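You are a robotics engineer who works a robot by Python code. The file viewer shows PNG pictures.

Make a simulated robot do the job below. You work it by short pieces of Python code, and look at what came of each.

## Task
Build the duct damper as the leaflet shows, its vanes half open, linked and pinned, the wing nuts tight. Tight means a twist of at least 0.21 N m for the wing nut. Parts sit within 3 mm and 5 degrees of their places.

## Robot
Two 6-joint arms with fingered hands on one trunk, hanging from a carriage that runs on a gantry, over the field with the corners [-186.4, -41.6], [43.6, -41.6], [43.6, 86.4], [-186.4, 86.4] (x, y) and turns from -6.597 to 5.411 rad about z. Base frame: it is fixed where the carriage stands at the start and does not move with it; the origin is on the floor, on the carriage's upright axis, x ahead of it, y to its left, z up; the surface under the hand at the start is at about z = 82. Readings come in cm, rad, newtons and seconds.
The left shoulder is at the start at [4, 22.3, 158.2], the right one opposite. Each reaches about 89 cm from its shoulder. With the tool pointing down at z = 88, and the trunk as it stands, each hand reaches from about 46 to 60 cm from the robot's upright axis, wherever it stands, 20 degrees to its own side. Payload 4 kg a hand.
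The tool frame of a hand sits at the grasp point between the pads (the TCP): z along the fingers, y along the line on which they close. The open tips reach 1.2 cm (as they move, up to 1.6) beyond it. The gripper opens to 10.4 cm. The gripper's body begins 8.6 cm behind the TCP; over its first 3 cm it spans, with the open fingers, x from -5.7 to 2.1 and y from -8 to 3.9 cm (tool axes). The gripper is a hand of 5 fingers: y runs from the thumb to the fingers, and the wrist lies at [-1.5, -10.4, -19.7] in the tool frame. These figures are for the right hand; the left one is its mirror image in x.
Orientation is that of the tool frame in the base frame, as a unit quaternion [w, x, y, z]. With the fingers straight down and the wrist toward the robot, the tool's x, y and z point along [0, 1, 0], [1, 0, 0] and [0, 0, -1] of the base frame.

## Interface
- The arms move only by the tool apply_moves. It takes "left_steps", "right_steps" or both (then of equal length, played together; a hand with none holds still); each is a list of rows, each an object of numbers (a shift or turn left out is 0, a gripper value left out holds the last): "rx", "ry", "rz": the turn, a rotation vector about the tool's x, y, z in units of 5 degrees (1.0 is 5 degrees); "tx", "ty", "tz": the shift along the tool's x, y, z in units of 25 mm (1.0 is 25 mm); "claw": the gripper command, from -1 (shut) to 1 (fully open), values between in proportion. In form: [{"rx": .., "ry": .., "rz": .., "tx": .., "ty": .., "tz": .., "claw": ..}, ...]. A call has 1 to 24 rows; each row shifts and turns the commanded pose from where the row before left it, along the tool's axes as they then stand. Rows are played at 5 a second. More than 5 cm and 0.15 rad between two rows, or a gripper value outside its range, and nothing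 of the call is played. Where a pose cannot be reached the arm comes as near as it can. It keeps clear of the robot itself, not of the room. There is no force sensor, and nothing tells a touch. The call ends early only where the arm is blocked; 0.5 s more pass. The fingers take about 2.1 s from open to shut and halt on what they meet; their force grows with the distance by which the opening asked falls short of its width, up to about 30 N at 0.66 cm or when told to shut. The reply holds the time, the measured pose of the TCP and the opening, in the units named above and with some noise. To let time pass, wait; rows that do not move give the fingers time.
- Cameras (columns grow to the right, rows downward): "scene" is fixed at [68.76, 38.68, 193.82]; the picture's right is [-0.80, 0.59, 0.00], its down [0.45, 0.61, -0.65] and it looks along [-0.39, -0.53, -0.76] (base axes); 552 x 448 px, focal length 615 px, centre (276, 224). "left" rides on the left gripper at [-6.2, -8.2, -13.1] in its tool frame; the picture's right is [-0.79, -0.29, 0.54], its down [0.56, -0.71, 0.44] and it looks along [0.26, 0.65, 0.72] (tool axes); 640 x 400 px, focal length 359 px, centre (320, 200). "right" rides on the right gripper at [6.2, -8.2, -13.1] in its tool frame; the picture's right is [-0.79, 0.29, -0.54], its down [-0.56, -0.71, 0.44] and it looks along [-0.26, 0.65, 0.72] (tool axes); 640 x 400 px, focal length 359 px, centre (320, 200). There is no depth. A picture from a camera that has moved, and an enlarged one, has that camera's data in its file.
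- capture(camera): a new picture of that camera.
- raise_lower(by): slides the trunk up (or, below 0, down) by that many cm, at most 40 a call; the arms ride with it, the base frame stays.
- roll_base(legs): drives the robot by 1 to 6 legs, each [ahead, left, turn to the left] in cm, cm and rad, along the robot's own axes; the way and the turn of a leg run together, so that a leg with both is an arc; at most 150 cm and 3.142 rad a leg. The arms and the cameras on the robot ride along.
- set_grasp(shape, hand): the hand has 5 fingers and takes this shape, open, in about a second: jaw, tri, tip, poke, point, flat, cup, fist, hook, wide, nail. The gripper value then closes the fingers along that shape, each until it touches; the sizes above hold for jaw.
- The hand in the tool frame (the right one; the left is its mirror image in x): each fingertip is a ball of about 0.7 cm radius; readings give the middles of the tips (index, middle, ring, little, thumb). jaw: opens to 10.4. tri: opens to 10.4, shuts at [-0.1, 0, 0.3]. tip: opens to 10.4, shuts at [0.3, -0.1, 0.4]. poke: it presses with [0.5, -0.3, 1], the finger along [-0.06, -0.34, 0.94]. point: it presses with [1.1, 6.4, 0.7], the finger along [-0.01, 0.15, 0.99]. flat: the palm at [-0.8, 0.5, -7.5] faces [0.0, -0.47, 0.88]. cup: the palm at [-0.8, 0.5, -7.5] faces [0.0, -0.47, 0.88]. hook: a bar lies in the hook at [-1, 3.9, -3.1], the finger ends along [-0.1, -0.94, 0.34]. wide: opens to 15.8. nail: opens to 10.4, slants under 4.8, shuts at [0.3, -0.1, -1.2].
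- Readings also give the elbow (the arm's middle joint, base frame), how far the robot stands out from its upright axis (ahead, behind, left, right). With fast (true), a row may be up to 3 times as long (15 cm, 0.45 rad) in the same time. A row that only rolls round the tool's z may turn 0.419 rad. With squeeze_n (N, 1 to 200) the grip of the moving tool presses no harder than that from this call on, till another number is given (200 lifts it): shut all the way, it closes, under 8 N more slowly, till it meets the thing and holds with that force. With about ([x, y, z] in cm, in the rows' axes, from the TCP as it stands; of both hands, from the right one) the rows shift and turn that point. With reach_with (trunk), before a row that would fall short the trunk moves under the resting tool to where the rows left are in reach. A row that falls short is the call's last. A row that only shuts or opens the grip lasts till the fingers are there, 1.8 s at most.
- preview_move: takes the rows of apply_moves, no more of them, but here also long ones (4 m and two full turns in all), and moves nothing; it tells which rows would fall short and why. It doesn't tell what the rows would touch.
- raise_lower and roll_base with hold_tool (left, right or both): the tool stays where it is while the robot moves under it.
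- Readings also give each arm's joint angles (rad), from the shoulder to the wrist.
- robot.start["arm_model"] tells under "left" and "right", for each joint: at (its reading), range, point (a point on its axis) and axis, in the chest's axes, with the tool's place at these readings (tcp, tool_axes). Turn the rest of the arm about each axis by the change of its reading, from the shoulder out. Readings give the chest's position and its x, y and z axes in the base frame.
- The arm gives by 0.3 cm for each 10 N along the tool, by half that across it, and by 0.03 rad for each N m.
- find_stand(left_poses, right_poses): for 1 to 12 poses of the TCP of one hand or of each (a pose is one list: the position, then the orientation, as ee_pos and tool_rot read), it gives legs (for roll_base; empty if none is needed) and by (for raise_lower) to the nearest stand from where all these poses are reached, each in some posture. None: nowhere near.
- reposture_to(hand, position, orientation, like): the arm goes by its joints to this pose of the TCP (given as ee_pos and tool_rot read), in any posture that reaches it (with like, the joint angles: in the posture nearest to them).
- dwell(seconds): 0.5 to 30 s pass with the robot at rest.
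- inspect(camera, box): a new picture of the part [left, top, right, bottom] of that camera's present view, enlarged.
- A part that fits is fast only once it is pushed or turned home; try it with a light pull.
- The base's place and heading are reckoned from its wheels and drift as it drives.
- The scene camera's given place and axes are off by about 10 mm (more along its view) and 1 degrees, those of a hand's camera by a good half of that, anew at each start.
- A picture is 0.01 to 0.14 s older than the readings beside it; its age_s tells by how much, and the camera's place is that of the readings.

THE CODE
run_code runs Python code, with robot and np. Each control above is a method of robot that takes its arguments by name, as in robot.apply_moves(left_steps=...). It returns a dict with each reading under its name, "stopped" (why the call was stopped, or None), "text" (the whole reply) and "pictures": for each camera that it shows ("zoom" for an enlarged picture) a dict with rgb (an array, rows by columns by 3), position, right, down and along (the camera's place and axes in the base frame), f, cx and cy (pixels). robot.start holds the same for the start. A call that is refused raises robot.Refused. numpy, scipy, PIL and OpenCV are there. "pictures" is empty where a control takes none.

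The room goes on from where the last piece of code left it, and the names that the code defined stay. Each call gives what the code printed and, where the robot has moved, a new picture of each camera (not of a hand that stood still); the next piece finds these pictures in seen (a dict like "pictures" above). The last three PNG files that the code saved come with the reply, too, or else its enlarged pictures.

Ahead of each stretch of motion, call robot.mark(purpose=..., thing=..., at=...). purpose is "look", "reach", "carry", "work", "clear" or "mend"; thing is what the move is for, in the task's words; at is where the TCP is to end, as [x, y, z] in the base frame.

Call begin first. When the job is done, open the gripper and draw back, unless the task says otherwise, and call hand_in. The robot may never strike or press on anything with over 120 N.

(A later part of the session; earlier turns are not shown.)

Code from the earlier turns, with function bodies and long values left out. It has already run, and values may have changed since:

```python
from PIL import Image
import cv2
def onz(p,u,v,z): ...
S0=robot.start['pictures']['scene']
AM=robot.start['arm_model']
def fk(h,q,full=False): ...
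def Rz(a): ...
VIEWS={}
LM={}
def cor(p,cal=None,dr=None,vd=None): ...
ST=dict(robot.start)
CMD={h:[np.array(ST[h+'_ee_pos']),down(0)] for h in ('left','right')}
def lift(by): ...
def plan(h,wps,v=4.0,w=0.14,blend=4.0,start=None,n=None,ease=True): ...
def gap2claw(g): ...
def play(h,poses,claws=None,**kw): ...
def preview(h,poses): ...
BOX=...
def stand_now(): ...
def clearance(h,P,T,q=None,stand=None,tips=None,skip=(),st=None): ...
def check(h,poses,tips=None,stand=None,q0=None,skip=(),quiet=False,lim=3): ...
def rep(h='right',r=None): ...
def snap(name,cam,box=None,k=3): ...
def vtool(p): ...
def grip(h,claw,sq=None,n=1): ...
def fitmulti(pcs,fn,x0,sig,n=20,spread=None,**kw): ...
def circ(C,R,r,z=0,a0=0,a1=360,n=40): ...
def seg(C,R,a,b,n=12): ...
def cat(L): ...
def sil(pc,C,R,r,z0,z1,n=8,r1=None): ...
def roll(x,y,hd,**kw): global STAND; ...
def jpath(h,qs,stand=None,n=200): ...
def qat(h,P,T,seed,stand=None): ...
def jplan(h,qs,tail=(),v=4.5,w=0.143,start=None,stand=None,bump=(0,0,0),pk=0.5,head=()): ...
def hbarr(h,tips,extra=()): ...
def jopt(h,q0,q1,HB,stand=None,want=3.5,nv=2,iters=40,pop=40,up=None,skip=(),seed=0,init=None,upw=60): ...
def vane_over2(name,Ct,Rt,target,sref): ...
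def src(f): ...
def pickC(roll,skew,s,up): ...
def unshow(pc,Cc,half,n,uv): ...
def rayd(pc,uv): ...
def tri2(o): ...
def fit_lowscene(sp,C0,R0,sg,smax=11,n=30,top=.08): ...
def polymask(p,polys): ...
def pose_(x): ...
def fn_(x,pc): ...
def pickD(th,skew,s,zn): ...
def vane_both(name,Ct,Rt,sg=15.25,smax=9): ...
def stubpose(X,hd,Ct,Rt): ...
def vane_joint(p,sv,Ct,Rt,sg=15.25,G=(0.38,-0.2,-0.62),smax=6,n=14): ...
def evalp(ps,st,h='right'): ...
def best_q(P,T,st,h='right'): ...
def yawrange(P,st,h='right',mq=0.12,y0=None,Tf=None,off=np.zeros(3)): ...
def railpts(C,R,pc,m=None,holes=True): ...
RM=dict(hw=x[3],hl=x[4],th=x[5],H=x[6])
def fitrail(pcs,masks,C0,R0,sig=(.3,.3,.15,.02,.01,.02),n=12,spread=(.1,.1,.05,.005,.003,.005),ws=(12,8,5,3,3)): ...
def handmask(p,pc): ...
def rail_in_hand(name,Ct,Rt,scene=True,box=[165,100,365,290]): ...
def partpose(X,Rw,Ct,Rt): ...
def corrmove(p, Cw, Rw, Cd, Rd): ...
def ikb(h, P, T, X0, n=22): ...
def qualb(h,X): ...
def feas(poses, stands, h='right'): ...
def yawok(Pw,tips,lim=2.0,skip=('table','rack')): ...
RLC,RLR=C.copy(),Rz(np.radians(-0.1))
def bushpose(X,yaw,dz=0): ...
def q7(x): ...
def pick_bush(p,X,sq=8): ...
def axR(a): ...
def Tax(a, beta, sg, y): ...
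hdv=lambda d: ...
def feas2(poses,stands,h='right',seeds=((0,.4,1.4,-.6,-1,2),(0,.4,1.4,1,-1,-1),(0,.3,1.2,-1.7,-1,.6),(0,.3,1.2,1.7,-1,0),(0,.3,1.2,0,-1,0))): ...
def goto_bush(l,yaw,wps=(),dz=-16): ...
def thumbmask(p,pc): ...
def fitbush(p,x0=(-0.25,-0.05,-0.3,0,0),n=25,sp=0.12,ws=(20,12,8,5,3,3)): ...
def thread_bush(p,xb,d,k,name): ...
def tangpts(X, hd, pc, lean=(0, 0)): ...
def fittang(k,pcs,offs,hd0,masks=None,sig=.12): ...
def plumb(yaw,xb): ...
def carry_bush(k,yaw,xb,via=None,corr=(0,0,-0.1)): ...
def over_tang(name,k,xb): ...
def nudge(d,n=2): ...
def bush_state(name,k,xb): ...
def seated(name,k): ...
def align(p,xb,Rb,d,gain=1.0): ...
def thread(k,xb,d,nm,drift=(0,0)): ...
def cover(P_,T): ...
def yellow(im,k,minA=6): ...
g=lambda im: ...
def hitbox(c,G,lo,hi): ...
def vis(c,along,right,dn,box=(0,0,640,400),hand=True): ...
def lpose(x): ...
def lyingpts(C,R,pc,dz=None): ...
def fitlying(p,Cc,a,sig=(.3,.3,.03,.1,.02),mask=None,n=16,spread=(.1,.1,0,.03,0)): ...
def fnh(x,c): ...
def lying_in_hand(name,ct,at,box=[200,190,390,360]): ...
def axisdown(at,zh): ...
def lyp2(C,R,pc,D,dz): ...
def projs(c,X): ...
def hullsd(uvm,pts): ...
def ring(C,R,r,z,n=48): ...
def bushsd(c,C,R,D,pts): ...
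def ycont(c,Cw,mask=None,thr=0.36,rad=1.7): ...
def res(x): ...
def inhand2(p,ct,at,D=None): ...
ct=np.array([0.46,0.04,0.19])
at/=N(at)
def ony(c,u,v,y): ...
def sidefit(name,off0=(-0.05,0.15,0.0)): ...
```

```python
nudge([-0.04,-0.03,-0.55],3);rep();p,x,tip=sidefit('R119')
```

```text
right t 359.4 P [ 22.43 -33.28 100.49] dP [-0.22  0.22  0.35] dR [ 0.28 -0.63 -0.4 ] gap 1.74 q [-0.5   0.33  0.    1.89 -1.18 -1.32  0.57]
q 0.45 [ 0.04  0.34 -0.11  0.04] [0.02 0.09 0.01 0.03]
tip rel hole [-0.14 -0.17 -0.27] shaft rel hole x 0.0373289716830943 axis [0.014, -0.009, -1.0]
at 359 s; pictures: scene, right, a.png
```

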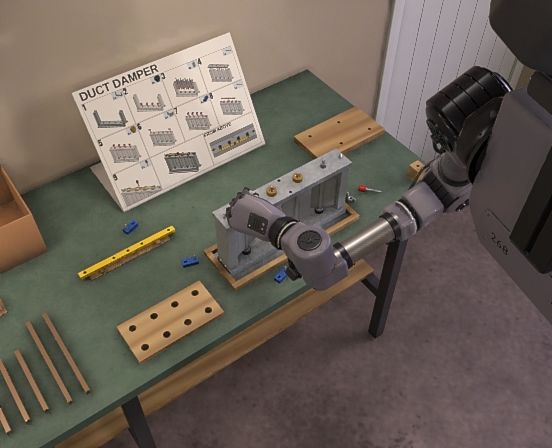

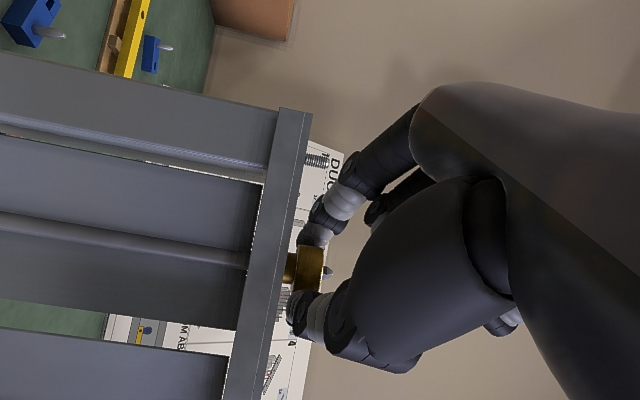

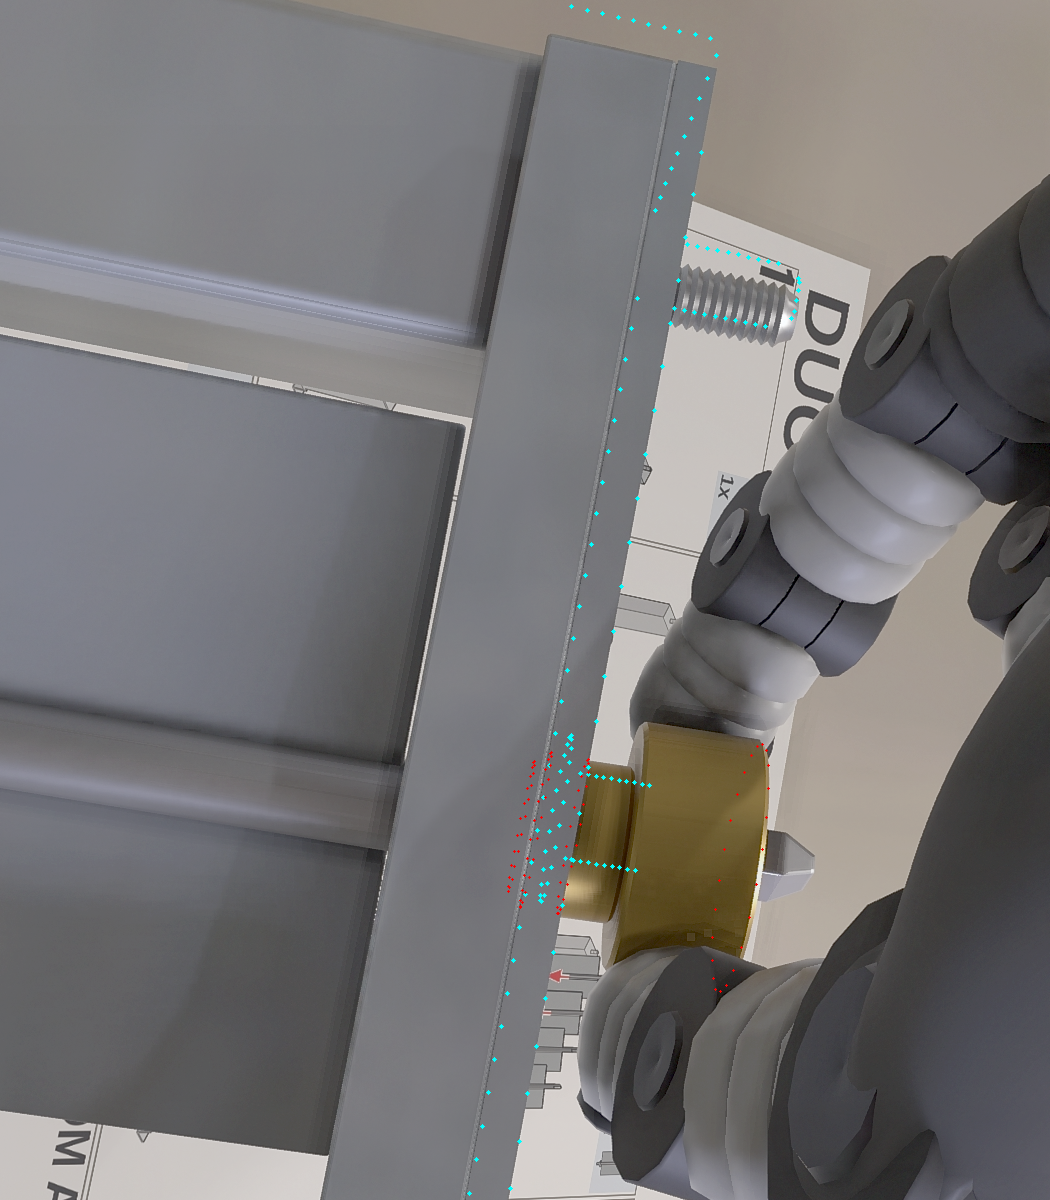

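```python
robot.mark(purpose='clear',thing='brass bush',at=[25.0,-24.0,106.0])
grip('right',gap2claw(2.9));rep();p=snap('R120','right',[150,60,380,400],3);Image.fromarray(g(p['rgb'])).save('a.png')
print({k:v for k,v in ST.items() if k not in('text','pictures')})
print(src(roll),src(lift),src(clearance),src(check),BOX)
```

```text
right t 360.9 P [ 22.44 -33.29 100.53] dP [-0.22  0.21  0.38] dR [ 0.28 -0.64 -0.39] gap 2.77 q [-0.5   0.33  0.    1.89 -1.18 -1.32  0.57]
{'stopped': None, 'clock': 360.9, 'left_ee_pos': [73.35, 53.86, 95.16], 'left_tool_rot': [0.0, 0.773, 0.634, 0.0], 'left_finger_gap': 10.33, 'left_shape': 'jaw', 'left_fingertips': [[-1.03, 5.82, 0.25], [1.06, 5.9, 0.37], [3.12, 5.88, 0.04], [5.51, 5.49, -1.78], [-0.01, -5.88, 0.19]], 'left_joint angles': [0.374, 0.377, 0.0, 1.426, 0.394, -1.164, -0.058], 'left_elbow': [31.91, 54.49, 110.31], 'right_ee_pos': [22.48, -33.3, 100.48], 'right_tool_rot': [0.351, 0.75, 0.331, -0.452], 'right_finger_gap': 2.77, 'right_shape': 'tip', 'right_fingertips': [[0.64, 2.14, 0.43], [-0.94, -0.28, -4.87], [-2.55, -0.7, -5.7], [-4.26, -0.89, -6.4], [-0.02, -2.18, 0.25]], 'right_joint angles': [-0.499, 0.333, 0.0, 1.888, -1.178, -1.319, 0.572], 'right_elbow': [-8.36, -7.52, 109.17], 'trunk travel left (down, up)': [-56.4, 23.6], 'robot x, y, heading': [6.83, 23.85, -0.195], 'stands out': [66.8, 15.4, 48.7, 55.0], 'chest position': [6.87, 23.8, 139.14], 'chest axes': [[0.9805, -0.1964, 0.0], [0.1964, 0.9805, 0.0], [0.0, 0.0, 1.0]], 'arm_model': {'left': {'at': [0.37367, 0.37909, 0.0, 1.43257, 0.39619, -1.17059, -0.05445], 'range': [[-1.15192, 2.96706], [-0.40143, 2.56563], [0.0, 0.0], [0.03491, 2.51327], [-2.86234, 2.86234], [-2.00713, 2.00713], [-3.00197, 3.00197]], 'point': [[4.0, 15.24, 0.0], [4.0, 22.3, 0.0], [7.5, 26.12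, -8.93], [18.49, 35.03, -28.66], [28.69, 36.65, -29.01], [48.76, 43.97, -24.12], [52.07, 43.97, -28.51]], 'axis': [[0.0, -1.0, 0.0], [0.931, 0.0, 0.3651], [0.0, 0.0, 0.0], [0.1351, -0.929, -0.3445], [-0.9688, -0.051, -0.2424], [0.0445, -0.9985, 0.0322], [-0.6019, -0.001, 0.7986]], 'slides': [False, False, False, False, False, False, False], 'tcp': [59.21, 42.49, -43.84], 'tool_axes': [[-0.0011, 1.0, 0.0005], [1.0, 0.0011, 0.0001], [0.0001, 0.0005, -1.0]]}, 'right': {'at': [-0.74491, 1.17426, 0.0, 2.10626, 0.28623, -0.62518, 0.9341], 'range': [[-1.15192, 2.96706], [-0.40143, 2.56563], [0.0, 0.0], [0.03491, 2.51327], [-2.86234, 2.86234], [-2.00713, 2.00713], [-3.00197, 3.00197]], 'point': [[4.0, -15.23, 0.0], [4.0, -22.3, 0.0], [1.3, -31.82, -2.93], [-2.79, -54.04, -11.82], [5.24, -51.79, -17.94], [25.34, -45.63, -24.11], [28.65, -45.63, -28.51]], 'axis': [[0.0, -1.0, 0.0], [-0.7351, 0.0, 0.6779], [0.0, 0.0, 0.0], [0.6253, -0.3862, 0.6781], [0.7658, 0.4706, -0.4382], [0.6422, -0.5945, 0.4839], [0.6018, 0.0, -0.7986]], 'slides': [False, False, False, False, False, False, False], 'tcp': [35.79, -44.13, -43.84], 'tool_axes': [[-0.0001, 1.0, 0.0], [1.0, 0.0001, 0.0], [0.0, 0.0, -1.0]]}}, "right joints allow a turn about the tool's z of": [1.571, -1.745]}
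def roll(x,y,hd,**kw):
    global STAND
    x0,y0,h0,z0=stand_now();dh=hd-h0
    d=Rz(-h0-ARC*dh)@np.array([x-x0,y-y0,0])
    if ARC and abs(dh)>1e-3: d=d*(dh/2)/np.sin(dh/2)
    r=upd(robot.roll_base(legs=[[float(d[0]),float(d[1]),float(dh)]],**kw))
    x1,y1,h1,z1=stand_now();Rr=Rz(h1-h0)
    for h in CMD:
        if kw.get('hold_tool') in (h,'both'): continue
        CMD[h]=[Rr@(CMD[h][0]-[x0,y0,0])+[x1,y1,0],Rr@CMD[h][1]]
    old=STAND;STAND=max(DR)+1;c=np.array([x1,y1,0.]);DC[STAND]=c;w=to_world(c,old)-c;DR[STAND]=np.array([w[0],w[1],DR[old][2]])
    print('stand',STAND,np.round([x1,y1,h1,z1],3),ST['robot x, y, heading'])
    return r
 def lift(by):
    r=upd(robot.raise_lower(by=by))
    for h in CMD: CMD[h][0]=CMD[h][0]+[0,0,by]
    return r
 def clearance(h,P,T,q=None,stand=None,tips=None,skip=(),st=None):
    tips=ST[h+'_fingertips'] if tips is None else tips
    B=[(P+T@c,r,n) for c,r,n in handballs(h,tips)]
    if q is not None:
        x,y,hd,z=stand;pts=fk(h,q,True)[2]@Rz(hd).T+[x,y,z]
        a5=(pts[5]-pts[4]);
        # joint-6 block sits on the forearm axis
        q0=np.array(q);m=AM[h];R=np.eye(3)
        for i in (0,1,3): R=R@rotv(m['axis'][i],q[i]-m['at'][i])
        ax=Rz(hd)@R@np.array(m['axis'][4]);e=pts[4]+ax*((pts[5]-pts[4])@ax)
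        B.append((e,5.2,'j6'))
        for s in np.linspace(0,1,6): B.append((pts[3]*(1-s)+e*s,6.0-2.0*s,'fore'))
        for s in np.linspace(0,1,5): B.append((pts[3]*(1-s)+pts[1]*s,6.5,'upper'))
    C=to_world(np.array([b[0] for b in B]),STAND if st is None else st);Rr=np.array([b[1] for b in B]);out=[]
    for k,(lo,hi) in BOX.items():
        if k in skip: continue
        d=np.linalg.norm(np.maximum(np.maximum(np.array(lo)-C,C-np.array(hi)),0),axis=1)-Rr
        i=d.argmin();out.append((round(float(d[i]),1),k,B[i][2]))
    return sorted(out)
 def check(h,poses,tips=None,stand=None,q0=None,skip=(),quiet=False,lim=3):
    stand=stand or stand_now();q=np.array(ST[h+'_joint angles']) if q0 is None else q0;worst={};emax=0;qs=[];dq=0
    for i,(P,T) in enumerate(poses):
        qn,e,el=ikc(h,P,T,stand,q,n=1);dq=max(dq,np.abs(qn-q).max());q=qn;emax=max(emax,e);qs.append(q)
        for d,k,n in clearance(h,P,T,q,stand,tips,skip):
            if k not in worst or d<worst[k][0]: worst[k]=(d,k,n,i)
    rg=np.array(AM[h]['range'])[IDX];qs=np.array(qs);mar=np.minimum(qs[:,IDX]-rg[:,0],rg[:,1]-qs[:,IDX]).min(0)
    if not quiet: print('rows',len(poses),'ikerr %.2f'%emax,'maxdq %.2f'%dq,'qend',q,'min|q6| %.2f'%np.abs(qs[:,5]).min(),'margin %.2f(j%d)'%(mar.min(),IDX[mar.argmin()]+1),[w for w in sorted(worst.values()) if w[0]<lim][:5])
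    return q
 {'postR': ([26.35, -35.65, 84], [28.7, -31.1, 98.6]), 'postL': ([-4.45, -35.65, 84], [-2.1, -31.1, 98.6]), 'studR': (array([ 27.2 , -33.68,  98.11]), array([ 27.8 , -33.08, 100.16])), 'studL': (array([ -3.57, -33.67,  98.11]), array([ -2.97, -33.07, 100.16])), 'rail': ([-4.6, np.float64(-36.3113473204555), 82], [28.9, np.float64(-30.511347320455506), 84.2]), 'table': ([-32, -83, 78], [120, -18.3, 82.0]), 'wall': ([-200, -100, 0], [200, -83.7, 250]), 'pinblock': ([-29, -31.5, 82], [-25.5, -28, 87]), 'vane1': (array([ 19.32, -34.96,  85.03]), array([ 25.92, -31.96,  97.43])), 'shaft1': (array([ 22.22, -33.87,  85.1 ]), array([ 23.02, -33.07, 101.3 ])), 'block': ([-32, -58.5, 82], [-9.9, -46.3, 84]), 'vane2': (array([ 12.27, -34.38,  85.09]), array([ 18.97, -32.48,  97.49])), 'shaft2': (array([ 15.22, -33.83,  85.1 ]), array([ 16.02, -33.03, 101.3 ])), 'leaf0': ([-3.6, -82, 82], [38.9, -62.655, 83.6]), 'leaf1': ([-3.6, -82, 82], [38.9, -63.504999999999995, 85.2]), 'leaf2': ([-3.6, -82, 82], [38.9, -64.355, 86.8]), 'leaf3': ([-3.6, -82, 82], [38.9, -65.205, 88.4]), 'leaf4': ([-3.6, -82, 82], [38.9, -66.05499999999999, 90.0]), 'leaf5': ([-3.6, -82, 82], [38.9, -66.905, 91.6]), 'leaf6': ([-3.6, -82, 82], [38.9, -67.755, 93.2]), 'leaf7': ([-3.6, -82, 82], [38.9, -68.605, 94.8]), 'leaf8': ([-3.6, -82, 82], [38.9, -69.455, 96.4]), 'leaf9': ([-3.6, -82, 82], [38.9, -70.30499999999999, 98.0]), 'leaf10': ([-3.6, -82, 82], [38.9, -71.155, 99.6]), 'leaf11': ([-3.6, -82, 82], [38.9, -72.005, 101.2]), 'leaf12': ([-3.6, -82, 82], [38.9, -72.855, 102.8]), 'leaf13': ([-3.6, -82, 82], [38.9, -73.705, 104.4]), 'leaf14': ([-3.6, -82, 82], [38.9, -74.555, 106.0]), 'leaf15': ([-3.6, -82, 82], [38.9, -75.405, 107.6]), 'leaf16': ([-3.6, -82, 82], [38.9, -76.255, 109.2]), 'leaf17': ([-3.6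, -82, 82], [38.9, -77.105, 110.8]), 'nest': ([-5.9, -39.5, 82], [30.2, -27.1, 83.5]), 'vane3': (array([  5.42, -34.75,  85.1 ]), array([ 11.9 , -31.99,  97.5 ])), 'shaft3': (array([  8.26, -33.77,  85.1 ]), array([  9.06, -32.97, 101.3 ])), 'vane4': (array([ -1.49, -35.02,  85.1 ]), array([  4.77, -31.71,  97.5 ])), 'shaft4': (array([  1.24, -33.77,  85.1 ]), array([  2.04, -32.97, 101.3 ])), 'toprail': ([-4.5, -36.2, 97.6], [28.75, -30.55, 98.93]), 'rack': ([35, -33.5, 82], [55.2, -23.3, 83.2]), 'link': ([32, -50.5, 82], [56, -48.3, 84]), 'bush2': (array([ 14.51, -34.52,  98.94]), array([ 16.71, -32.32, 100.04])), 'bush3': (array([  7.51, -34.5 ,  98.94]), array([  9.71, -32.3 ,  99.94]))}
at 361 s; pictures: scene, right, a.png
```

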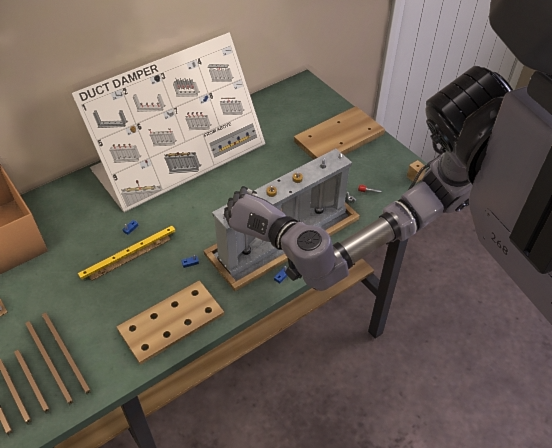

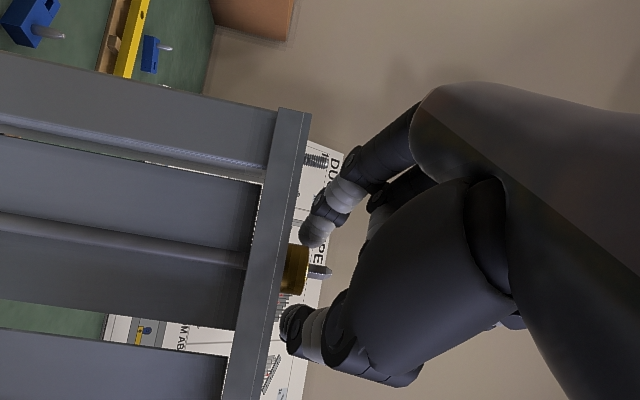

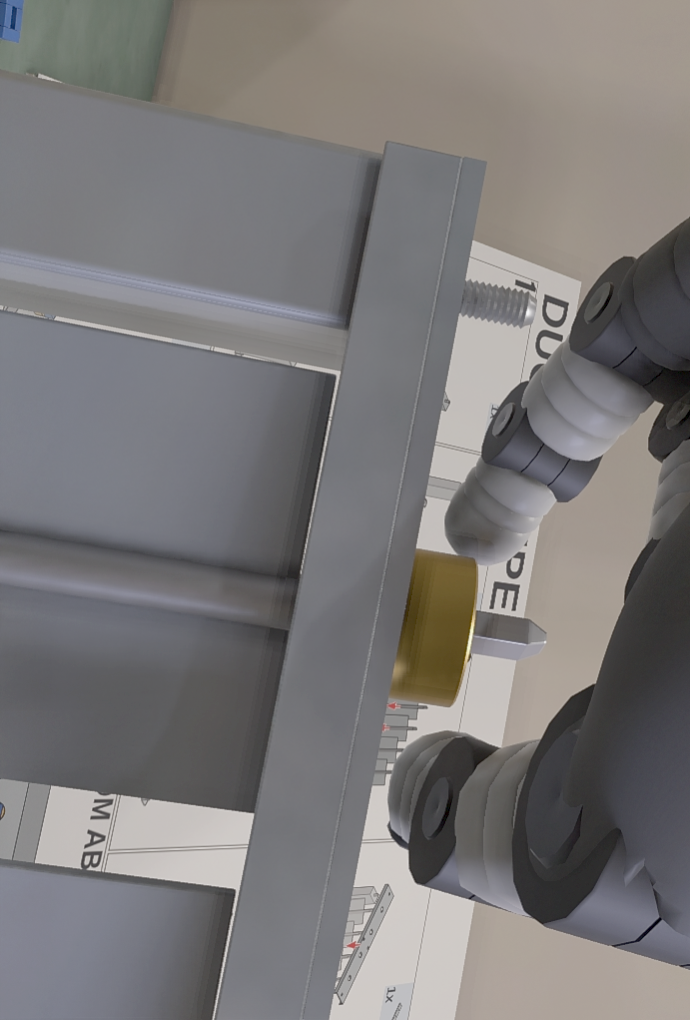

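```python
BOX['bush1']=(LM['u1']+[-1.1,-1.1,0],LM['u1']+[1.1,1.1,1.1])
sv=snap('S120','scene',[0,0,552,448],2);sp=cor(sv)
print('foot',onz(sp,756,670,0),onz(sp,790,470,78))
Image.fromarray(g(sv['rgb'])).save('a.png')
Image.fromarray(g(VIEWS['R106']['rgb'])).save('b.png');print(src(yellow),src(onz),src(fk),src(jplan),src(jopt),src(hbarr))
```

```text
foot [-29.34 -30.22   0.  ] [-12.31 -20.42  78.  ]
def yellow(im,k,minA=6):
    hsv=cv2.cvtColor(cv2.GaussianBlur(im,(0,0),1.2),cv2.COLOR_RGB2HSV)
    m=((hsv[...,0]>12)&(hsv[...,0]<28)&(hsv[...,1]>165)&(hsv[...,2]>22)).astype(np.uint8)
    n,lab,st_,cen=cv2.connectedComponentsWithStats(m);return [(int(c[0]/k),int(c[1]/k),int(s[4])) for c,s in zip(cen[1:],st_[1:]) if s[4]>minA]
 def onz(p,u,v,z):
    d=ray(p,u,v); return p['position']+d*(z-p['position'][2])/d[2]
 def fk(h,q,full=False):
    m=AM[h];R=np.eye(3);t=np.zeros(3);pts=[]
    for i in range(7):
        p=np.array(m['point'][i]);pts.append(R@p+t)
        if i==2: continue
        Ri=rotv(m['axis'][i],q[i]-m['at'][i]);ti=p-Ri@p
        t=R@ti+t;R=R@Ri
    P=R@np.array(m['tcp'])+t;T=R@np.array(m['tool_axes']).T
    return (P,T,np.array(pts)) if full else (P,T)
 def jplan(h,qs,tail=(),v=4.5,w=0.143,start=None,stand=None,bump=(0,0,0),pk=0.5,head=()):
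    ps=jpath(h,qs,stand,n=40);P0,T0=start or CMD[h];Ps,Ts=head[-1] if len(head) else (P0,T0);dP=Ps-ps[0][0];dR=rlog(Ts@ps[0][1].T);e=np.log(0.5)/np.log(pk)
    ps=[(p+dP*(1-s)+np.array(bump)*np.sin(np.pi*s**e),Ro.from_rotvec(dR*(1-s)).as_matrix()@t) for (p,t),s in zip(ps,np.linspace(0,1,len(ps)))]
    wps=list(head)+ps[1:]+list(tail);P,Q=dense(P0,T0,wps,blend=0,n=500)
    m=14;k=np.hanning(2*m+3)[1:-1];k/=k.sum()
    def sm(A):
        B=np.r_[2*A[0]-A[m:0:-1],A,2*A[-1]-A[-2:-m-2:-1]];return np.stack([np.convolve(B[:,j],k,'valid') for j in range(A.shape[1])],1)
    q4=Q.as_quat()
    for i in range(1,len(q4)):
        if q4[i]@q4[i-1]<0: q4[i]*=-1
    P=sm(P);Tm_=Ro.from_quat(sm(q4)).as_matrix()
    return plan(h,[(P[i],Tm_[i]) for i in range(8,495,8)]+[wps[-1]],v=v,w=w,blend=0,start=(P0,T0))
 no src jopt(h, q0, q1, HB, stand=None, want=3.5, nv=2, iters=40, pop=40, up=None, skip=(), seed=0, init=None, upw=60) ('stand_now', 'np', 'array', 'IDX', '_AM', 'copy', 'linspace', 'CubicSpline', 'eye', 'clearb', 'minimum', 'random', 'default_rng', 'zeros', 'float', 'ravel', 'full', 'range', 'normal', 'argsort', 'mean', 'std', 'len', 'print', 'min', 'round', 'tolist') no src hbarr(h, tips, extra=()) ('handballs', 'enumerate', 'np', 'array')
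at 361 s; pictures: a.png, b.png
```

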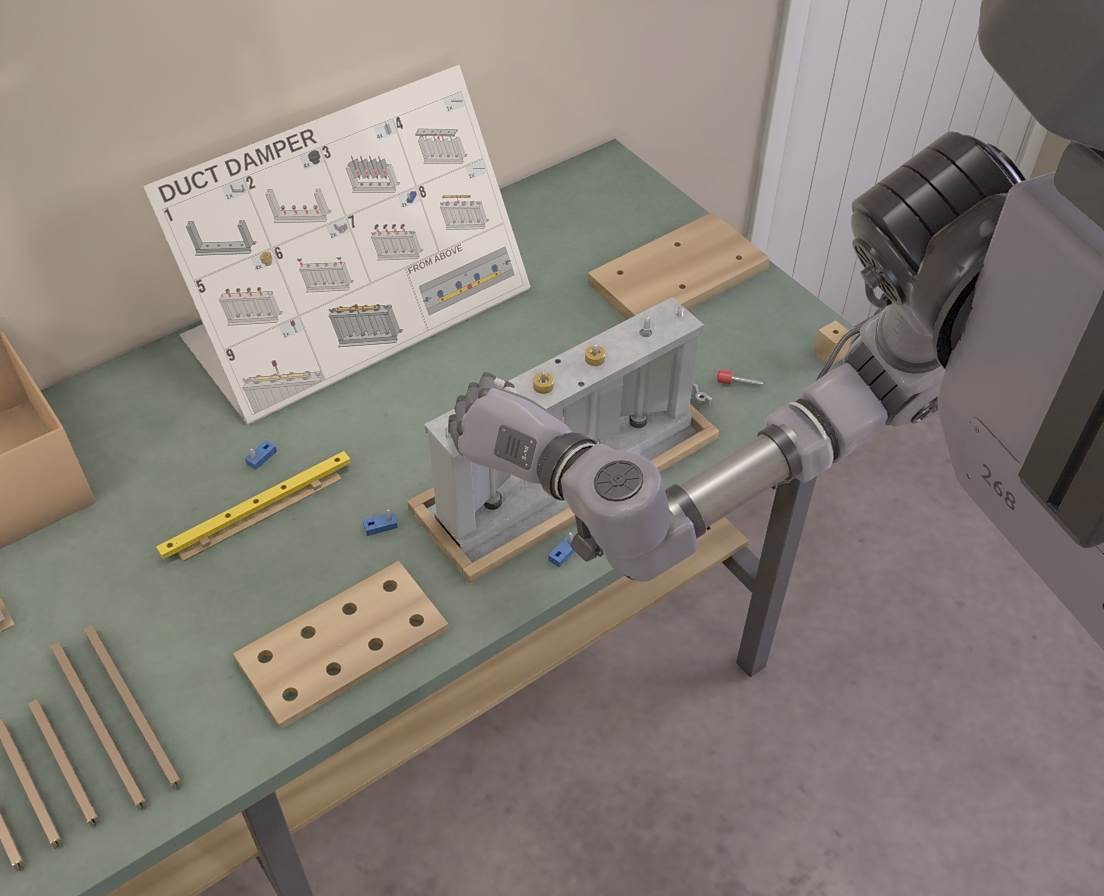

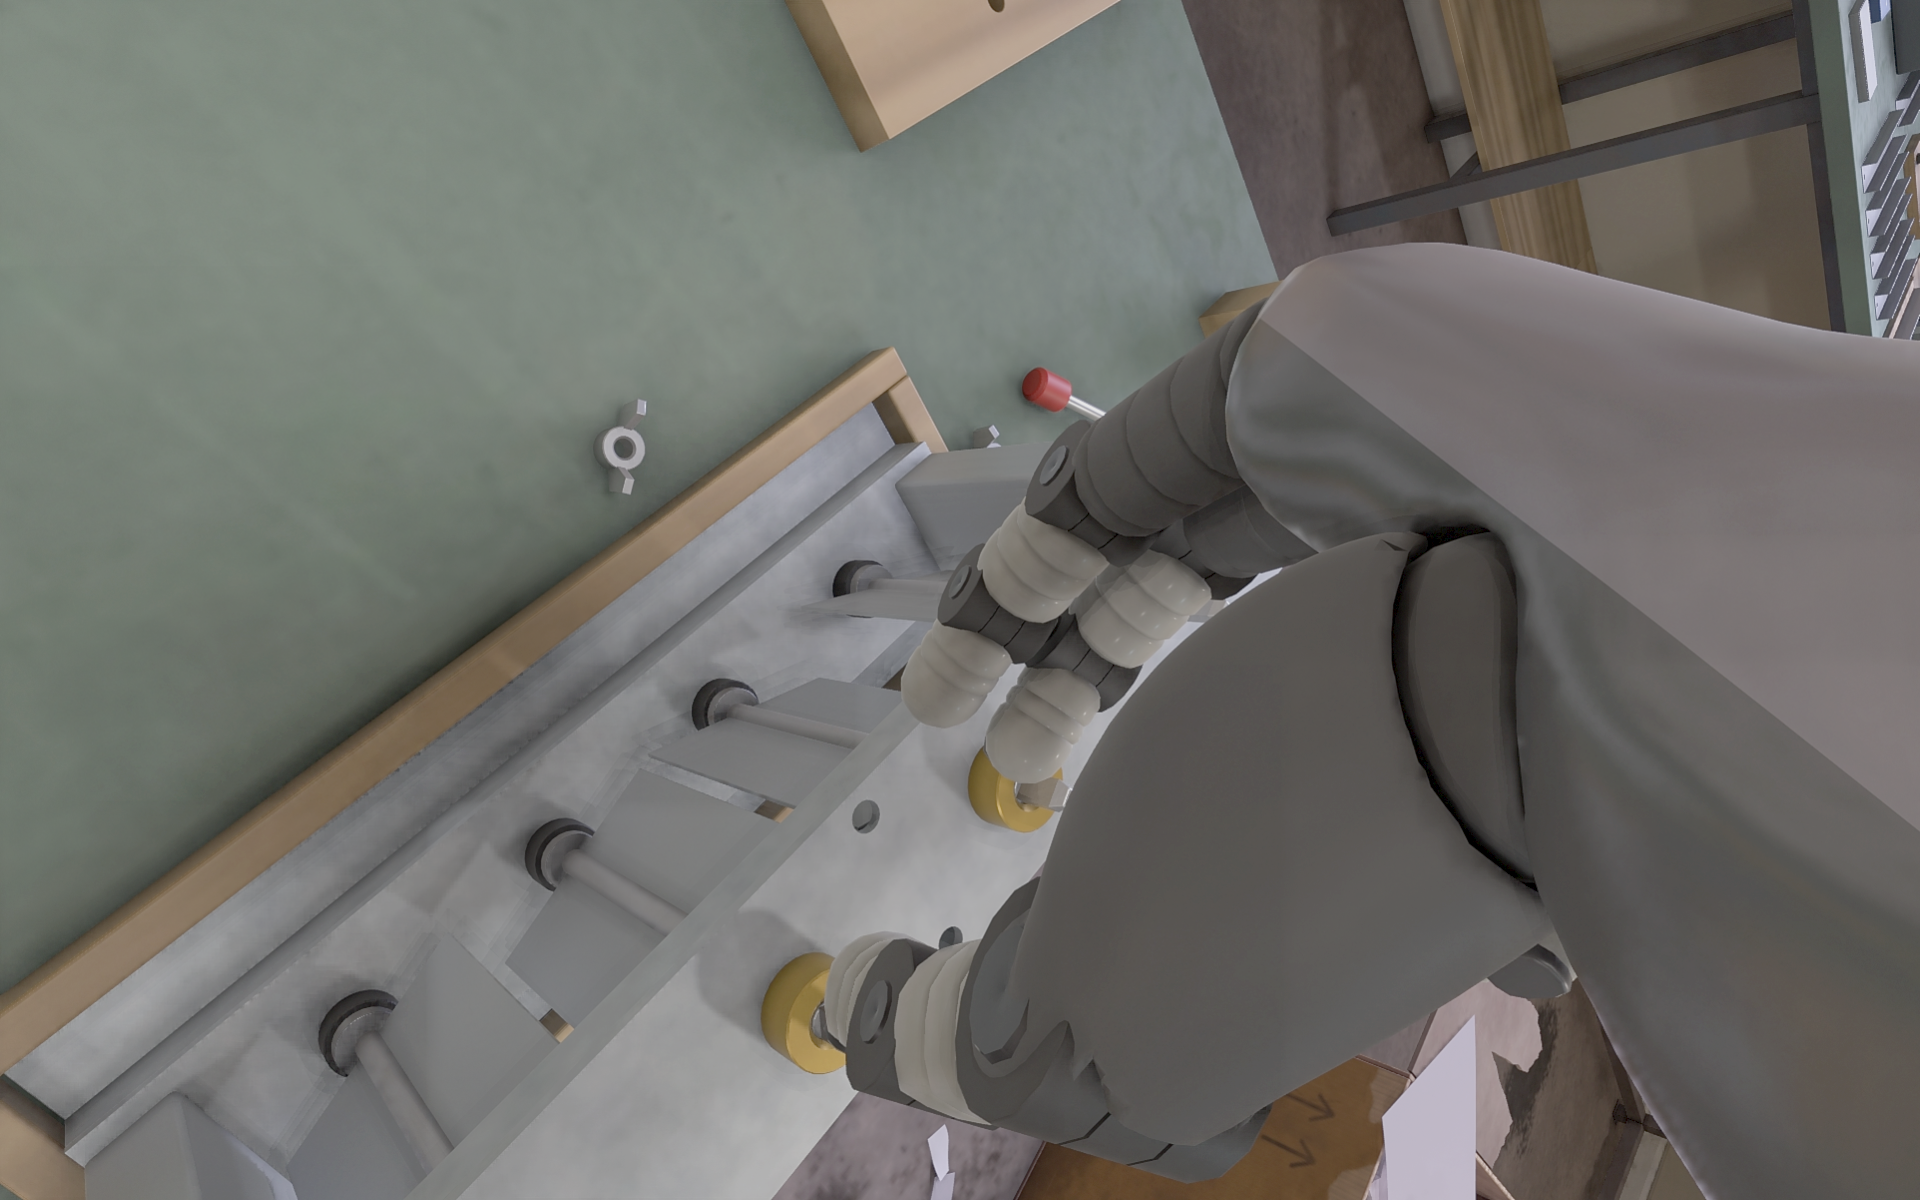

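```python
HP=np.array([(420,75),(640,100),(640,400),(620,400),(500,335),(420,390),(275,350),(275,300),(295,225),(345,145),(405,100)],np.int32)
HM=np.zeros((400,640),np.uint8);cv2.fillPoly(HM,[HP],1)
gx,gy=np.meshgrid(np.arange(-260,150,5.),np.arange(-82,150,5.));FG=np.c_[gx.ravel(),gy.ravel(),np.full(gx.size,1.)]
OCC=[([-32,-83,74],[130,-18.3,82]),([-28,-74,17],[126,-40,21])]
def hit(o,X,lo,hi):
    d=X-o;d=np.where(abs(d)<1e-9,1e-9,d);t0=(np.array(lo)-o)/d;t1=(np.array(hi)-o)/d;a=np.minimum(t0,t1).max(1);b=np.maximum(t0,t1).min(1);return (a<b)&(b>0)&(a<1)
def camof(h,P,T):
    s=1 if h=='right' else -1
    return dict(position=P+T@[6.2*s,-8.2,-13.1],right=T@[-0.79,0.29*s,-0.54*s],down=T@[-0.56*s,-0.71,0.44],along=T@[-0.26*s,0.65,0.72],f=359,cx=320,cy=200)
def vis(c,h='right',body=None,W=640,H=400,maxd=260):
    d=FG-c['position'];z=d@c['along'];uv=projs(c,FG);ok=(z>1)&(uv[:,0]>3)&(uv[:,0]<W-3)&(uv[:,1]>3)&(uv[:,1]<H-3)&(np.linalg.norm(d,axis=1)<maxd)
    if h!='scene':
        u=uv[:,0].clip(0,639).astype(int);v=uv[:,1].clip(0,399).astype(int);ok&=HM[v,u if h=='right' else 639-u]==0
    for lo,hi in OCC+([(np.array(body[:2]+(body[3]-70,))-[22,22,0],np.array(body[:2]+(250,))+[22,22,0])] if body else []): ok&=~hit(c['position'],FG,lo,hi)
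    return ok
SEEN=vis(cor(dict(S0,cam='scene')),'scene',W=552,H=448,maxd=320)
c=cor(VIEWS['R107']);k=c['f']/359;c=dict(c,f=359,cx=c['cx']/k,cy=c['cy']/k);SEEN|=vis(c)
def covim(*ms):
    im=np.zeros(gx.shape+(3,),np.uint8)
    for m,col in zip(ms,[(90,90,90),(255,0,0),(0,255,0),(0,120,255),(255,255,0),(255,0,255)]): im[m.reshape(gx.shape)]=col
    return cv2.resize(im[::-1],None,fx=8,fy=8,interpolation=cv2.INTER_NEAREST)
st0=tuple(stand_now());print(st0)
rng=np.random.default_rng(0);rg=np.array(AM['right']['range']);q0=np.array(ST['right_joint angles']);out=[]
for i in range(6000):
    q=np.clip(q0+rng.normal(size=7)*[.4,.4,0,.5,1.0,.7,1.2],rg[:,0]+.1,rg[:,1]-.1);q[2]=0
    if q[1]<0.1: continue
    P,T=fk('right',q);P=Rz(st0[2])@P+[st0[0],st0[1],st0[3]];T=Rz(st0[2])@T
    c=camof('right',P,T)
    if c['along'][2]>0.2 or np.hypot(*(P[:2]-st0[:2]))<32: continue
    if clearance('right',P,T,q,st0)[0][0]<4: continue
    v=vis(c,body=st0);out.append(((v&~SEEN).sum(),np.abs(q-q0).max(),q,P,v))
out.sort(key=lambda o:-o[0]/(1+0.3*o[1]))
for o in out[:8]: print(o[0],round(o[1],2),o[2],o[3])
Image.fromarray(covim(SEEN,out[0][4],out[1][4]&~out[0][4])).save('a.png')
```

```text
(6.87, 23.8, np.float64(-0.1976897409392782), 139.14)
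883 1.39 [-1.05  0.17  0.    2.15  0.11 -1.91 -0.82] [-15.43  -7.4   90.11]
786 1.5 [-1.05  0.14  0.    1.34  0.32 -1.4  -0.2 ] [-38.25   2.49  82.61]
682 1.21 [-1.05  0.22  0.    2.1   0.03 -1.75 -0.42] [-14.58 -10.07  87.96]
611 1.05 [-1.04  0.26  0.    2.03 -0.14 -1.91 -0.48] [-17.32 -15.1   92.22]
668 1.77 [-1.05  0.42  0.    2.27  0.59 -1.91 -0.37] [-11.81  -5.93  91.78]
599 1.37 [-1.02  0.2   0.    2.02  0.02 -1.91  1.95] [-13.29  -7.47  84.33]
665 2.03 [-1.05  0.22  0.    2.33  0.44 -1.91 -1.45] [-8.82 -4.37 89.4 ]
564 1.45 [-0.53  0.16  0.    1.67  0.28 -1.91 -0.72] [-1.29 -8.33 78.65]
at 361 s; pictures: a.png
```

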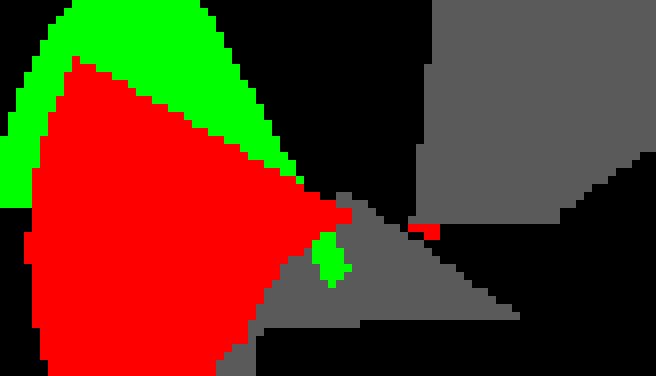

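```python
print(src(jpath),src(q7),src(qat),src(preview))
P0,T0=CMD['right'];hd_=[(P0+[0.2,0.4,2.5],T0),(P0+[1.5,3.5,5.5],T0)]
qa=check('right',plan('right',hd_),tips=ST['right_fingertips']);qb=np.array([-1.0,0.2,0,2.1,0.1,-1.85,-0.7])
Q=jopt('right',qa,qb,hbarr('right',ST['right_fingertips']),want=4.5)
ps=jplan('right',Q,head=hd_);check('right',ps);print(preview('right',ps)[:300]);print(np.array([p_[0] for p_ in ps]).round(1).tolist())
```

```text
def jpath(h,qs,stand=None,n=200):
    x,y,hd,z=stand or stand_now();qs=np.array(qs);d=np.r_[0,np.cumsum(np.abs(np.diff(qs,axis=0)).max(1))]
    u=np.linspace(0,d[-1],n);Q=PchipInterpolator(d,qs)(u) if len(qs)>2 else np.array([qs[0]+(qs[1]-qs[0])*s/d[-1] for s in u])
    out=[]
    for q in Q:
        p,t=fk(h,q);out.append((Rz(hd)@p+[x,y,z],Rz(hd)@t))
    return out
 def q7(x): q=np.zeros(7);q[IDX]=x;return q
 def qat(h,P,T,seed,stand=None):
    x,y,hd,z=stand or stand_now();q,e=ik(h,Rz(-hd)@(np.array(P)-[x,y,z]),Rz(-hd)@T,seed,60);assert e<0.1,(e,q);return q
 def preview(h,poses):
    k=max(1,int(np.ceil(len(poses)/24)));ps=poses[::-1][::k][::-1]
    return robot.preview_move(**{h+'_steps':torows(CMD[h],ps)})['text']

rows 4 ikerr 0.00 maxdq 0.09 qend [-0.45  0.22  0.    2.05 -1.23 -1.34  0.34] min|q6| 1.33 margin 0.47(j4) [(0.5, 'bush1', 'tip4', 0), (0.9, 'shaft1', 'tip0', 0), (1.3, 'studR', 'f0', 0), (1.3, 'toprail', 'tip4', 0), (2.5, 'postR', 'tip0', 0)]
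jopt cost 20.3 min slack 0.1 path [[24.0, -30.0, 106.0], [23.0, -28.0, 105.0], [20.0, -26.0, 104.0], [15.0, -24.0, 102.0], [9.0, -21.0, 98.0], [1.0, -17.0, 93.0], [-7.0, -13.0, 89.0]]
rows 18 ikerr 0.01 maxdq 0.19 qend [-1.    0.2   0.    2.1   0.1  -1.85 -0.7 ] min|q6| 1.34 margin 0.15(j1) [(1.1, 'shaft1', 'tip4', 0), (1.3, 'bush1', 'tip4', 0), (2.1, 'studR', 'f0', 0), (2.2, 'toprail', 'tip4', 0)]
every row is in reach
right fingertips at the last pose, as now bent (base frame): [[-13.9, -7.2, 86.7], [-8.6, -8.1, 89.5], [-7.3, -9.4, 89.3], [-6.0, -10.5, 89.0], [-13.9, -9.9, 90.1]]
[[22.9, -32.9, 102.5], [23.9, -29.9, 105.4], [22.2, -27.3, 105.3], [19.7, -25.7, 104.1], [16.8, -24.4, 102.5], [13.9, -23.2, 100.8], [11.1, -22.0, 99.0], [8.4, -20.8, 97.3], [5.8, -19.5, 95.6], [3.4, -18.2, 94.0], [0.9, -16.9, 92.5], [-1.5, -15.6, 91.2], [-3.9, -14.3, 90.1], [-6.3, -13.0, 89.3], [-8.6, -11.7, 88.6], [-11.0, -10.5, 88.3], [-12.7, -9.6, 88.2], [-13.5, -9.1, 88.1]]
at 361 s; pictures: scene
```

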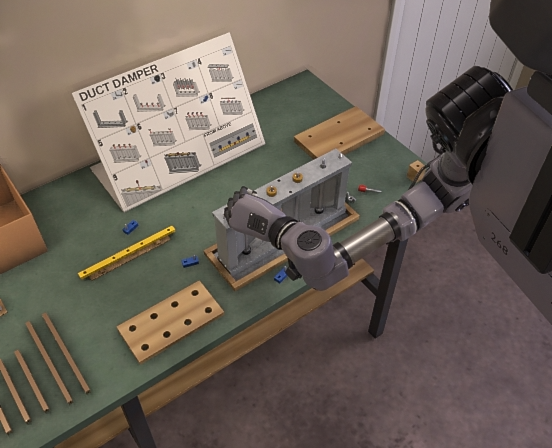

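```python
play('right',ps[:2]);robot.mark(purpose='look',thing='lost brass bush',at=[-13.5,-9.1,88.1]);play('right',ps[2:]);rep()
p=snap('R121','right',[0,0,640,400],3);Image.fromarray(g(p['rgb'])).save('a.png');print(yellow(p['rgb'],3))
```

```text
right t 365.5 P [-13.49  -8.74  88.38] dP [0.05 0.41 0.24] dR [ 0.25 -0.51 -0.18] gap 2.77 q [-1.01  0.19  0.    2.12  0.1  -1.85 -0.7 ]
[]
at 366 s; pictures: scene, right, a.png
```

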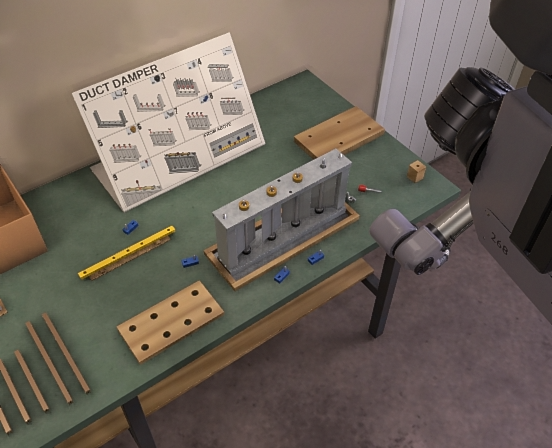

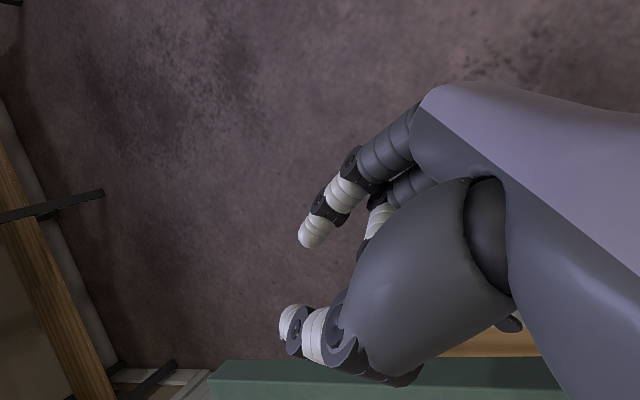

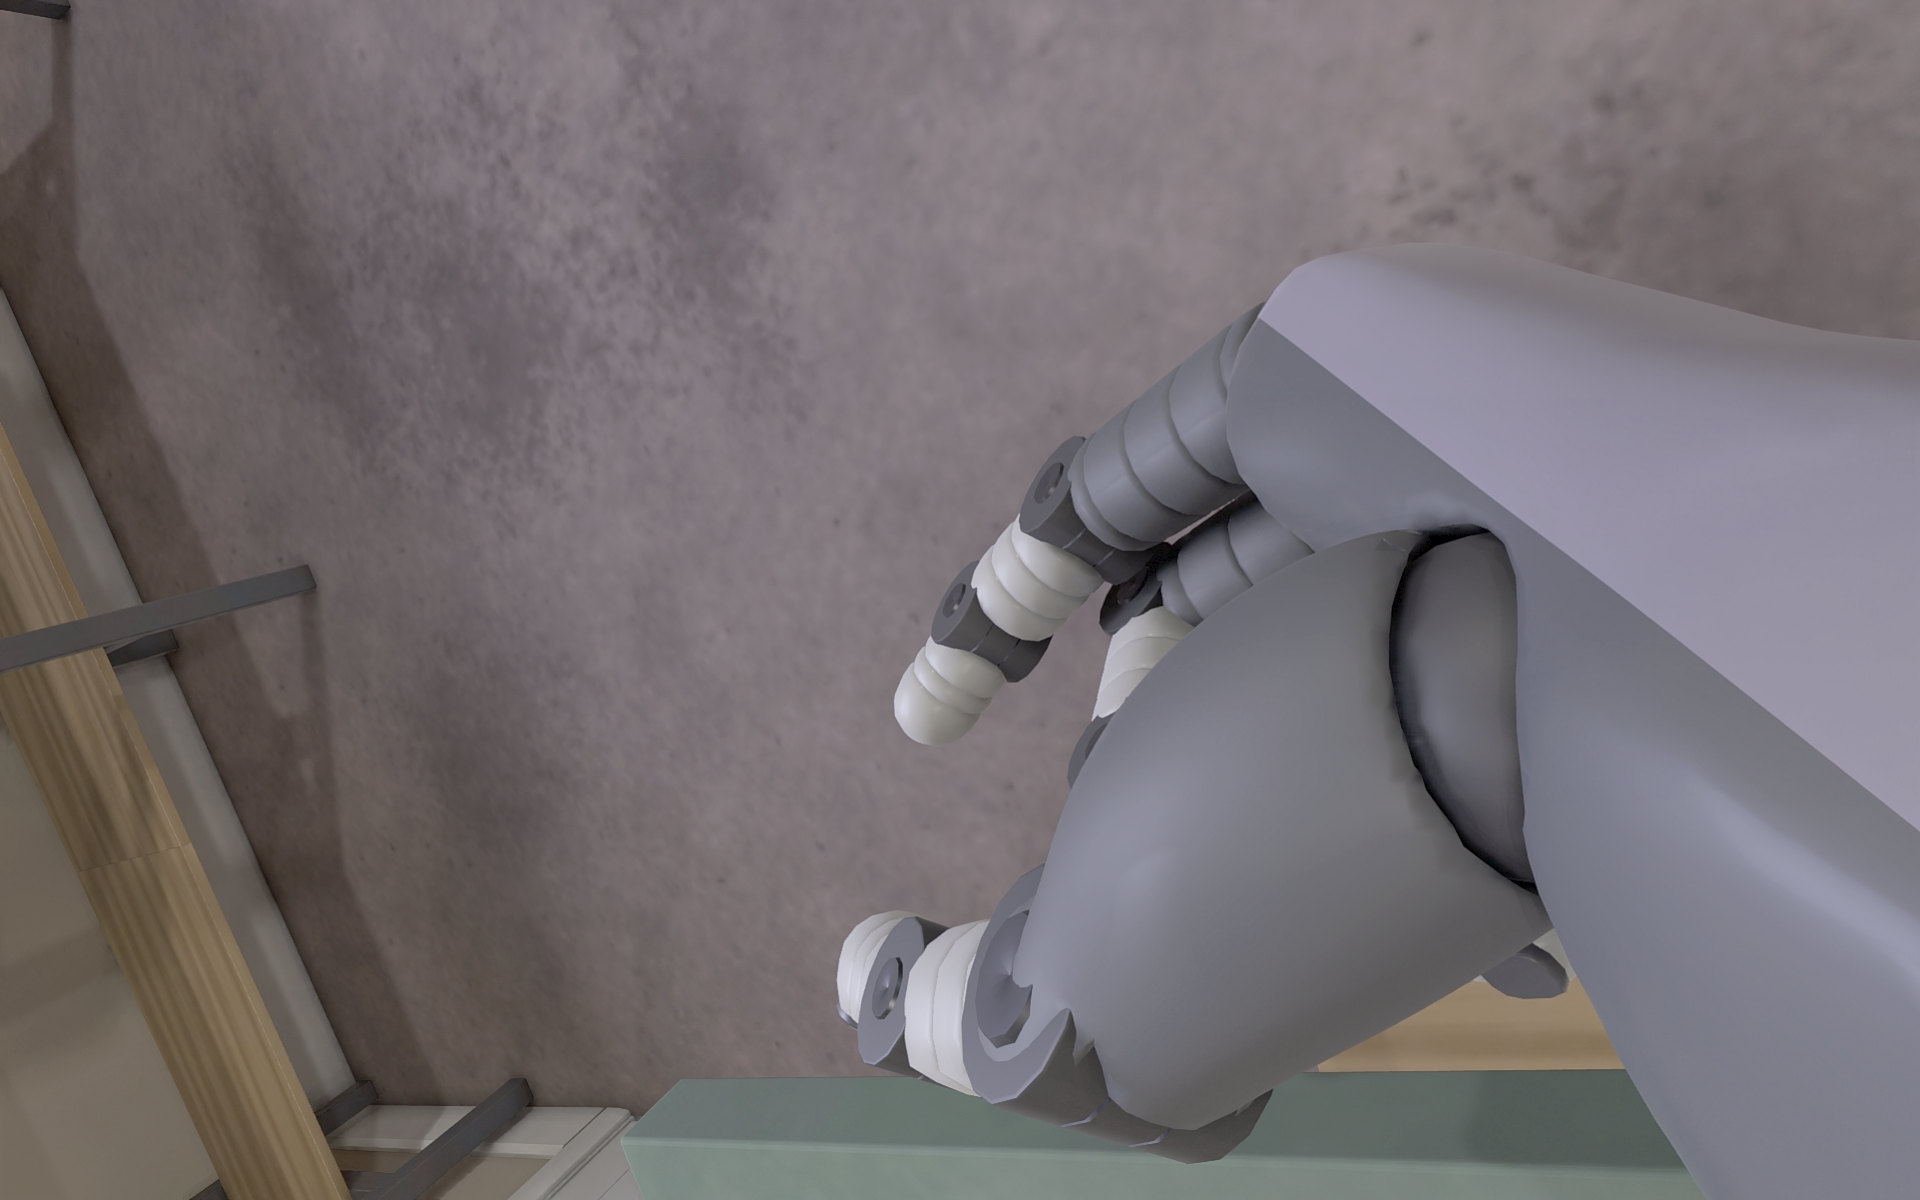

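```python
c=cor(p);print([onz(c,u,v,0).round(0).tolist() for u,v in ((5,295),(175,650),(355,1080),(500,1105),(312,575),(70,10))])
def nat1(c):
    k=c['f']/359;return dict(c,f=359,cx=(c['cx']+.5)/k-.5,cy=(c['cy']+.5)/k-.5)
SEEN|=vis(nat1(c),body=st0)
l=robot.capture(camera='left')['pictures']['left'];SEEN|=vis(l,'left')
ROOM=(FG[:,0]>-235)&(FG[:,1]<135)
def cands(h,st,sig,n=5000,minclr=5,W=None):
    rg=np.array(AM[h]['range']);q0=np.array(ST[h+'_joint angles']);out=[]
    for i in range(n):
        q=np.clip(q0+rng.normal(size=7)*sig,rg[:,0]+.1,rg[:,1]-.1);q[2]=0
        if q[1]<0.1: continue
        P,T=fk(h,q);P=Rz(st[2])@P+[st[0],st[1],st[3]];T=Rz(st[2])@T
        c=camof(h,P,T)
        if c['along'][2]>0.3 or np.hypot(*(P[:2]-st[:2]))<32: continue
        if clearance(h,P,T,q,st)[0][0]<minclr: continue
        v=vis(c,h,body=st);out.append((((v&~SEEN&ROOM)*(1 if W is None else W)).sum(),np.abs(q-q0).max(),q,P,v))
    out.sort(key=lambda o:-o[0]/(1+0.3*o[1]))
    for o in out[:5]: print(h,o[0],round(o[1],2),o[2],o[3])
    return out
o1=cands('right',st0,np.array([.3,.2,0,.5,.5,.5,.8]));o2=cands('left',st0,np.array([.3,.3,0,.4,.8,.6,1.2]))
Image.fromarray(covim(SEEN|~ROOM,o1[0][4]&~SEEN,o2[0][4]&~SEEN)).save('a.png')
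```

```text
[[-225.0, 78.0, 0.0], [-221.0, 11.0, 0.0], [-225.0, -76.0, 0.0], [-183.0, -81.0, 0.0], [-174.0, 13.0, 0.0], [-174.0, 102.0, 0.0]]
right 582 0.66 [-1.05  0.17  0.    1.58  0.59 -1.2  -0.74] [-26.41   3.39  75.86]
right 509 0.46 [-1.05  0.12  0.    1.66  0.39 -1.42 -0.66] [-26.71   2.4   79.5 ]
right 518 0.68 [-1.05  0.31  0.    1.76  0.78 -1.61 -1.11] [-24.28  -0.68  82.65]
right 519 0.7 [-1.05  0.21  0.    1.67  0.51 -1.29 -1.4 ] [-24.15  -2.7   75.89]
right 520 0.78 [-1.05  0.17  0.    1.34  0.79 -1.3  -1.28] [-36.4    7.25  79.17]
left 588 0.63 [-0.07  0.68  0.    0.8   0.43 -1.59  0.57] [25.18 84.02 79.4 ]
left 604 0.74 [ 0.33  0.55  0.    0.93  0.25 -1.91 -0.37] [44.46 74.98 89.01]
left 580 0.77 [ 0.5   0.18  0.    0.65  0.11 -1.91 -0.71] [45.07 55.73 82.58]
left 569 0.73 [-0.27  0.55  0.    0.7   0.37 -1.23 -0.3 ] [10.57 85.26 72.97]
left 564 0.74 [ 0.3   0.87  0.    0.81  0.54 -1.91  0.18] [40.05 85.84 95.24]
at 366 s; pictures: a.png
```

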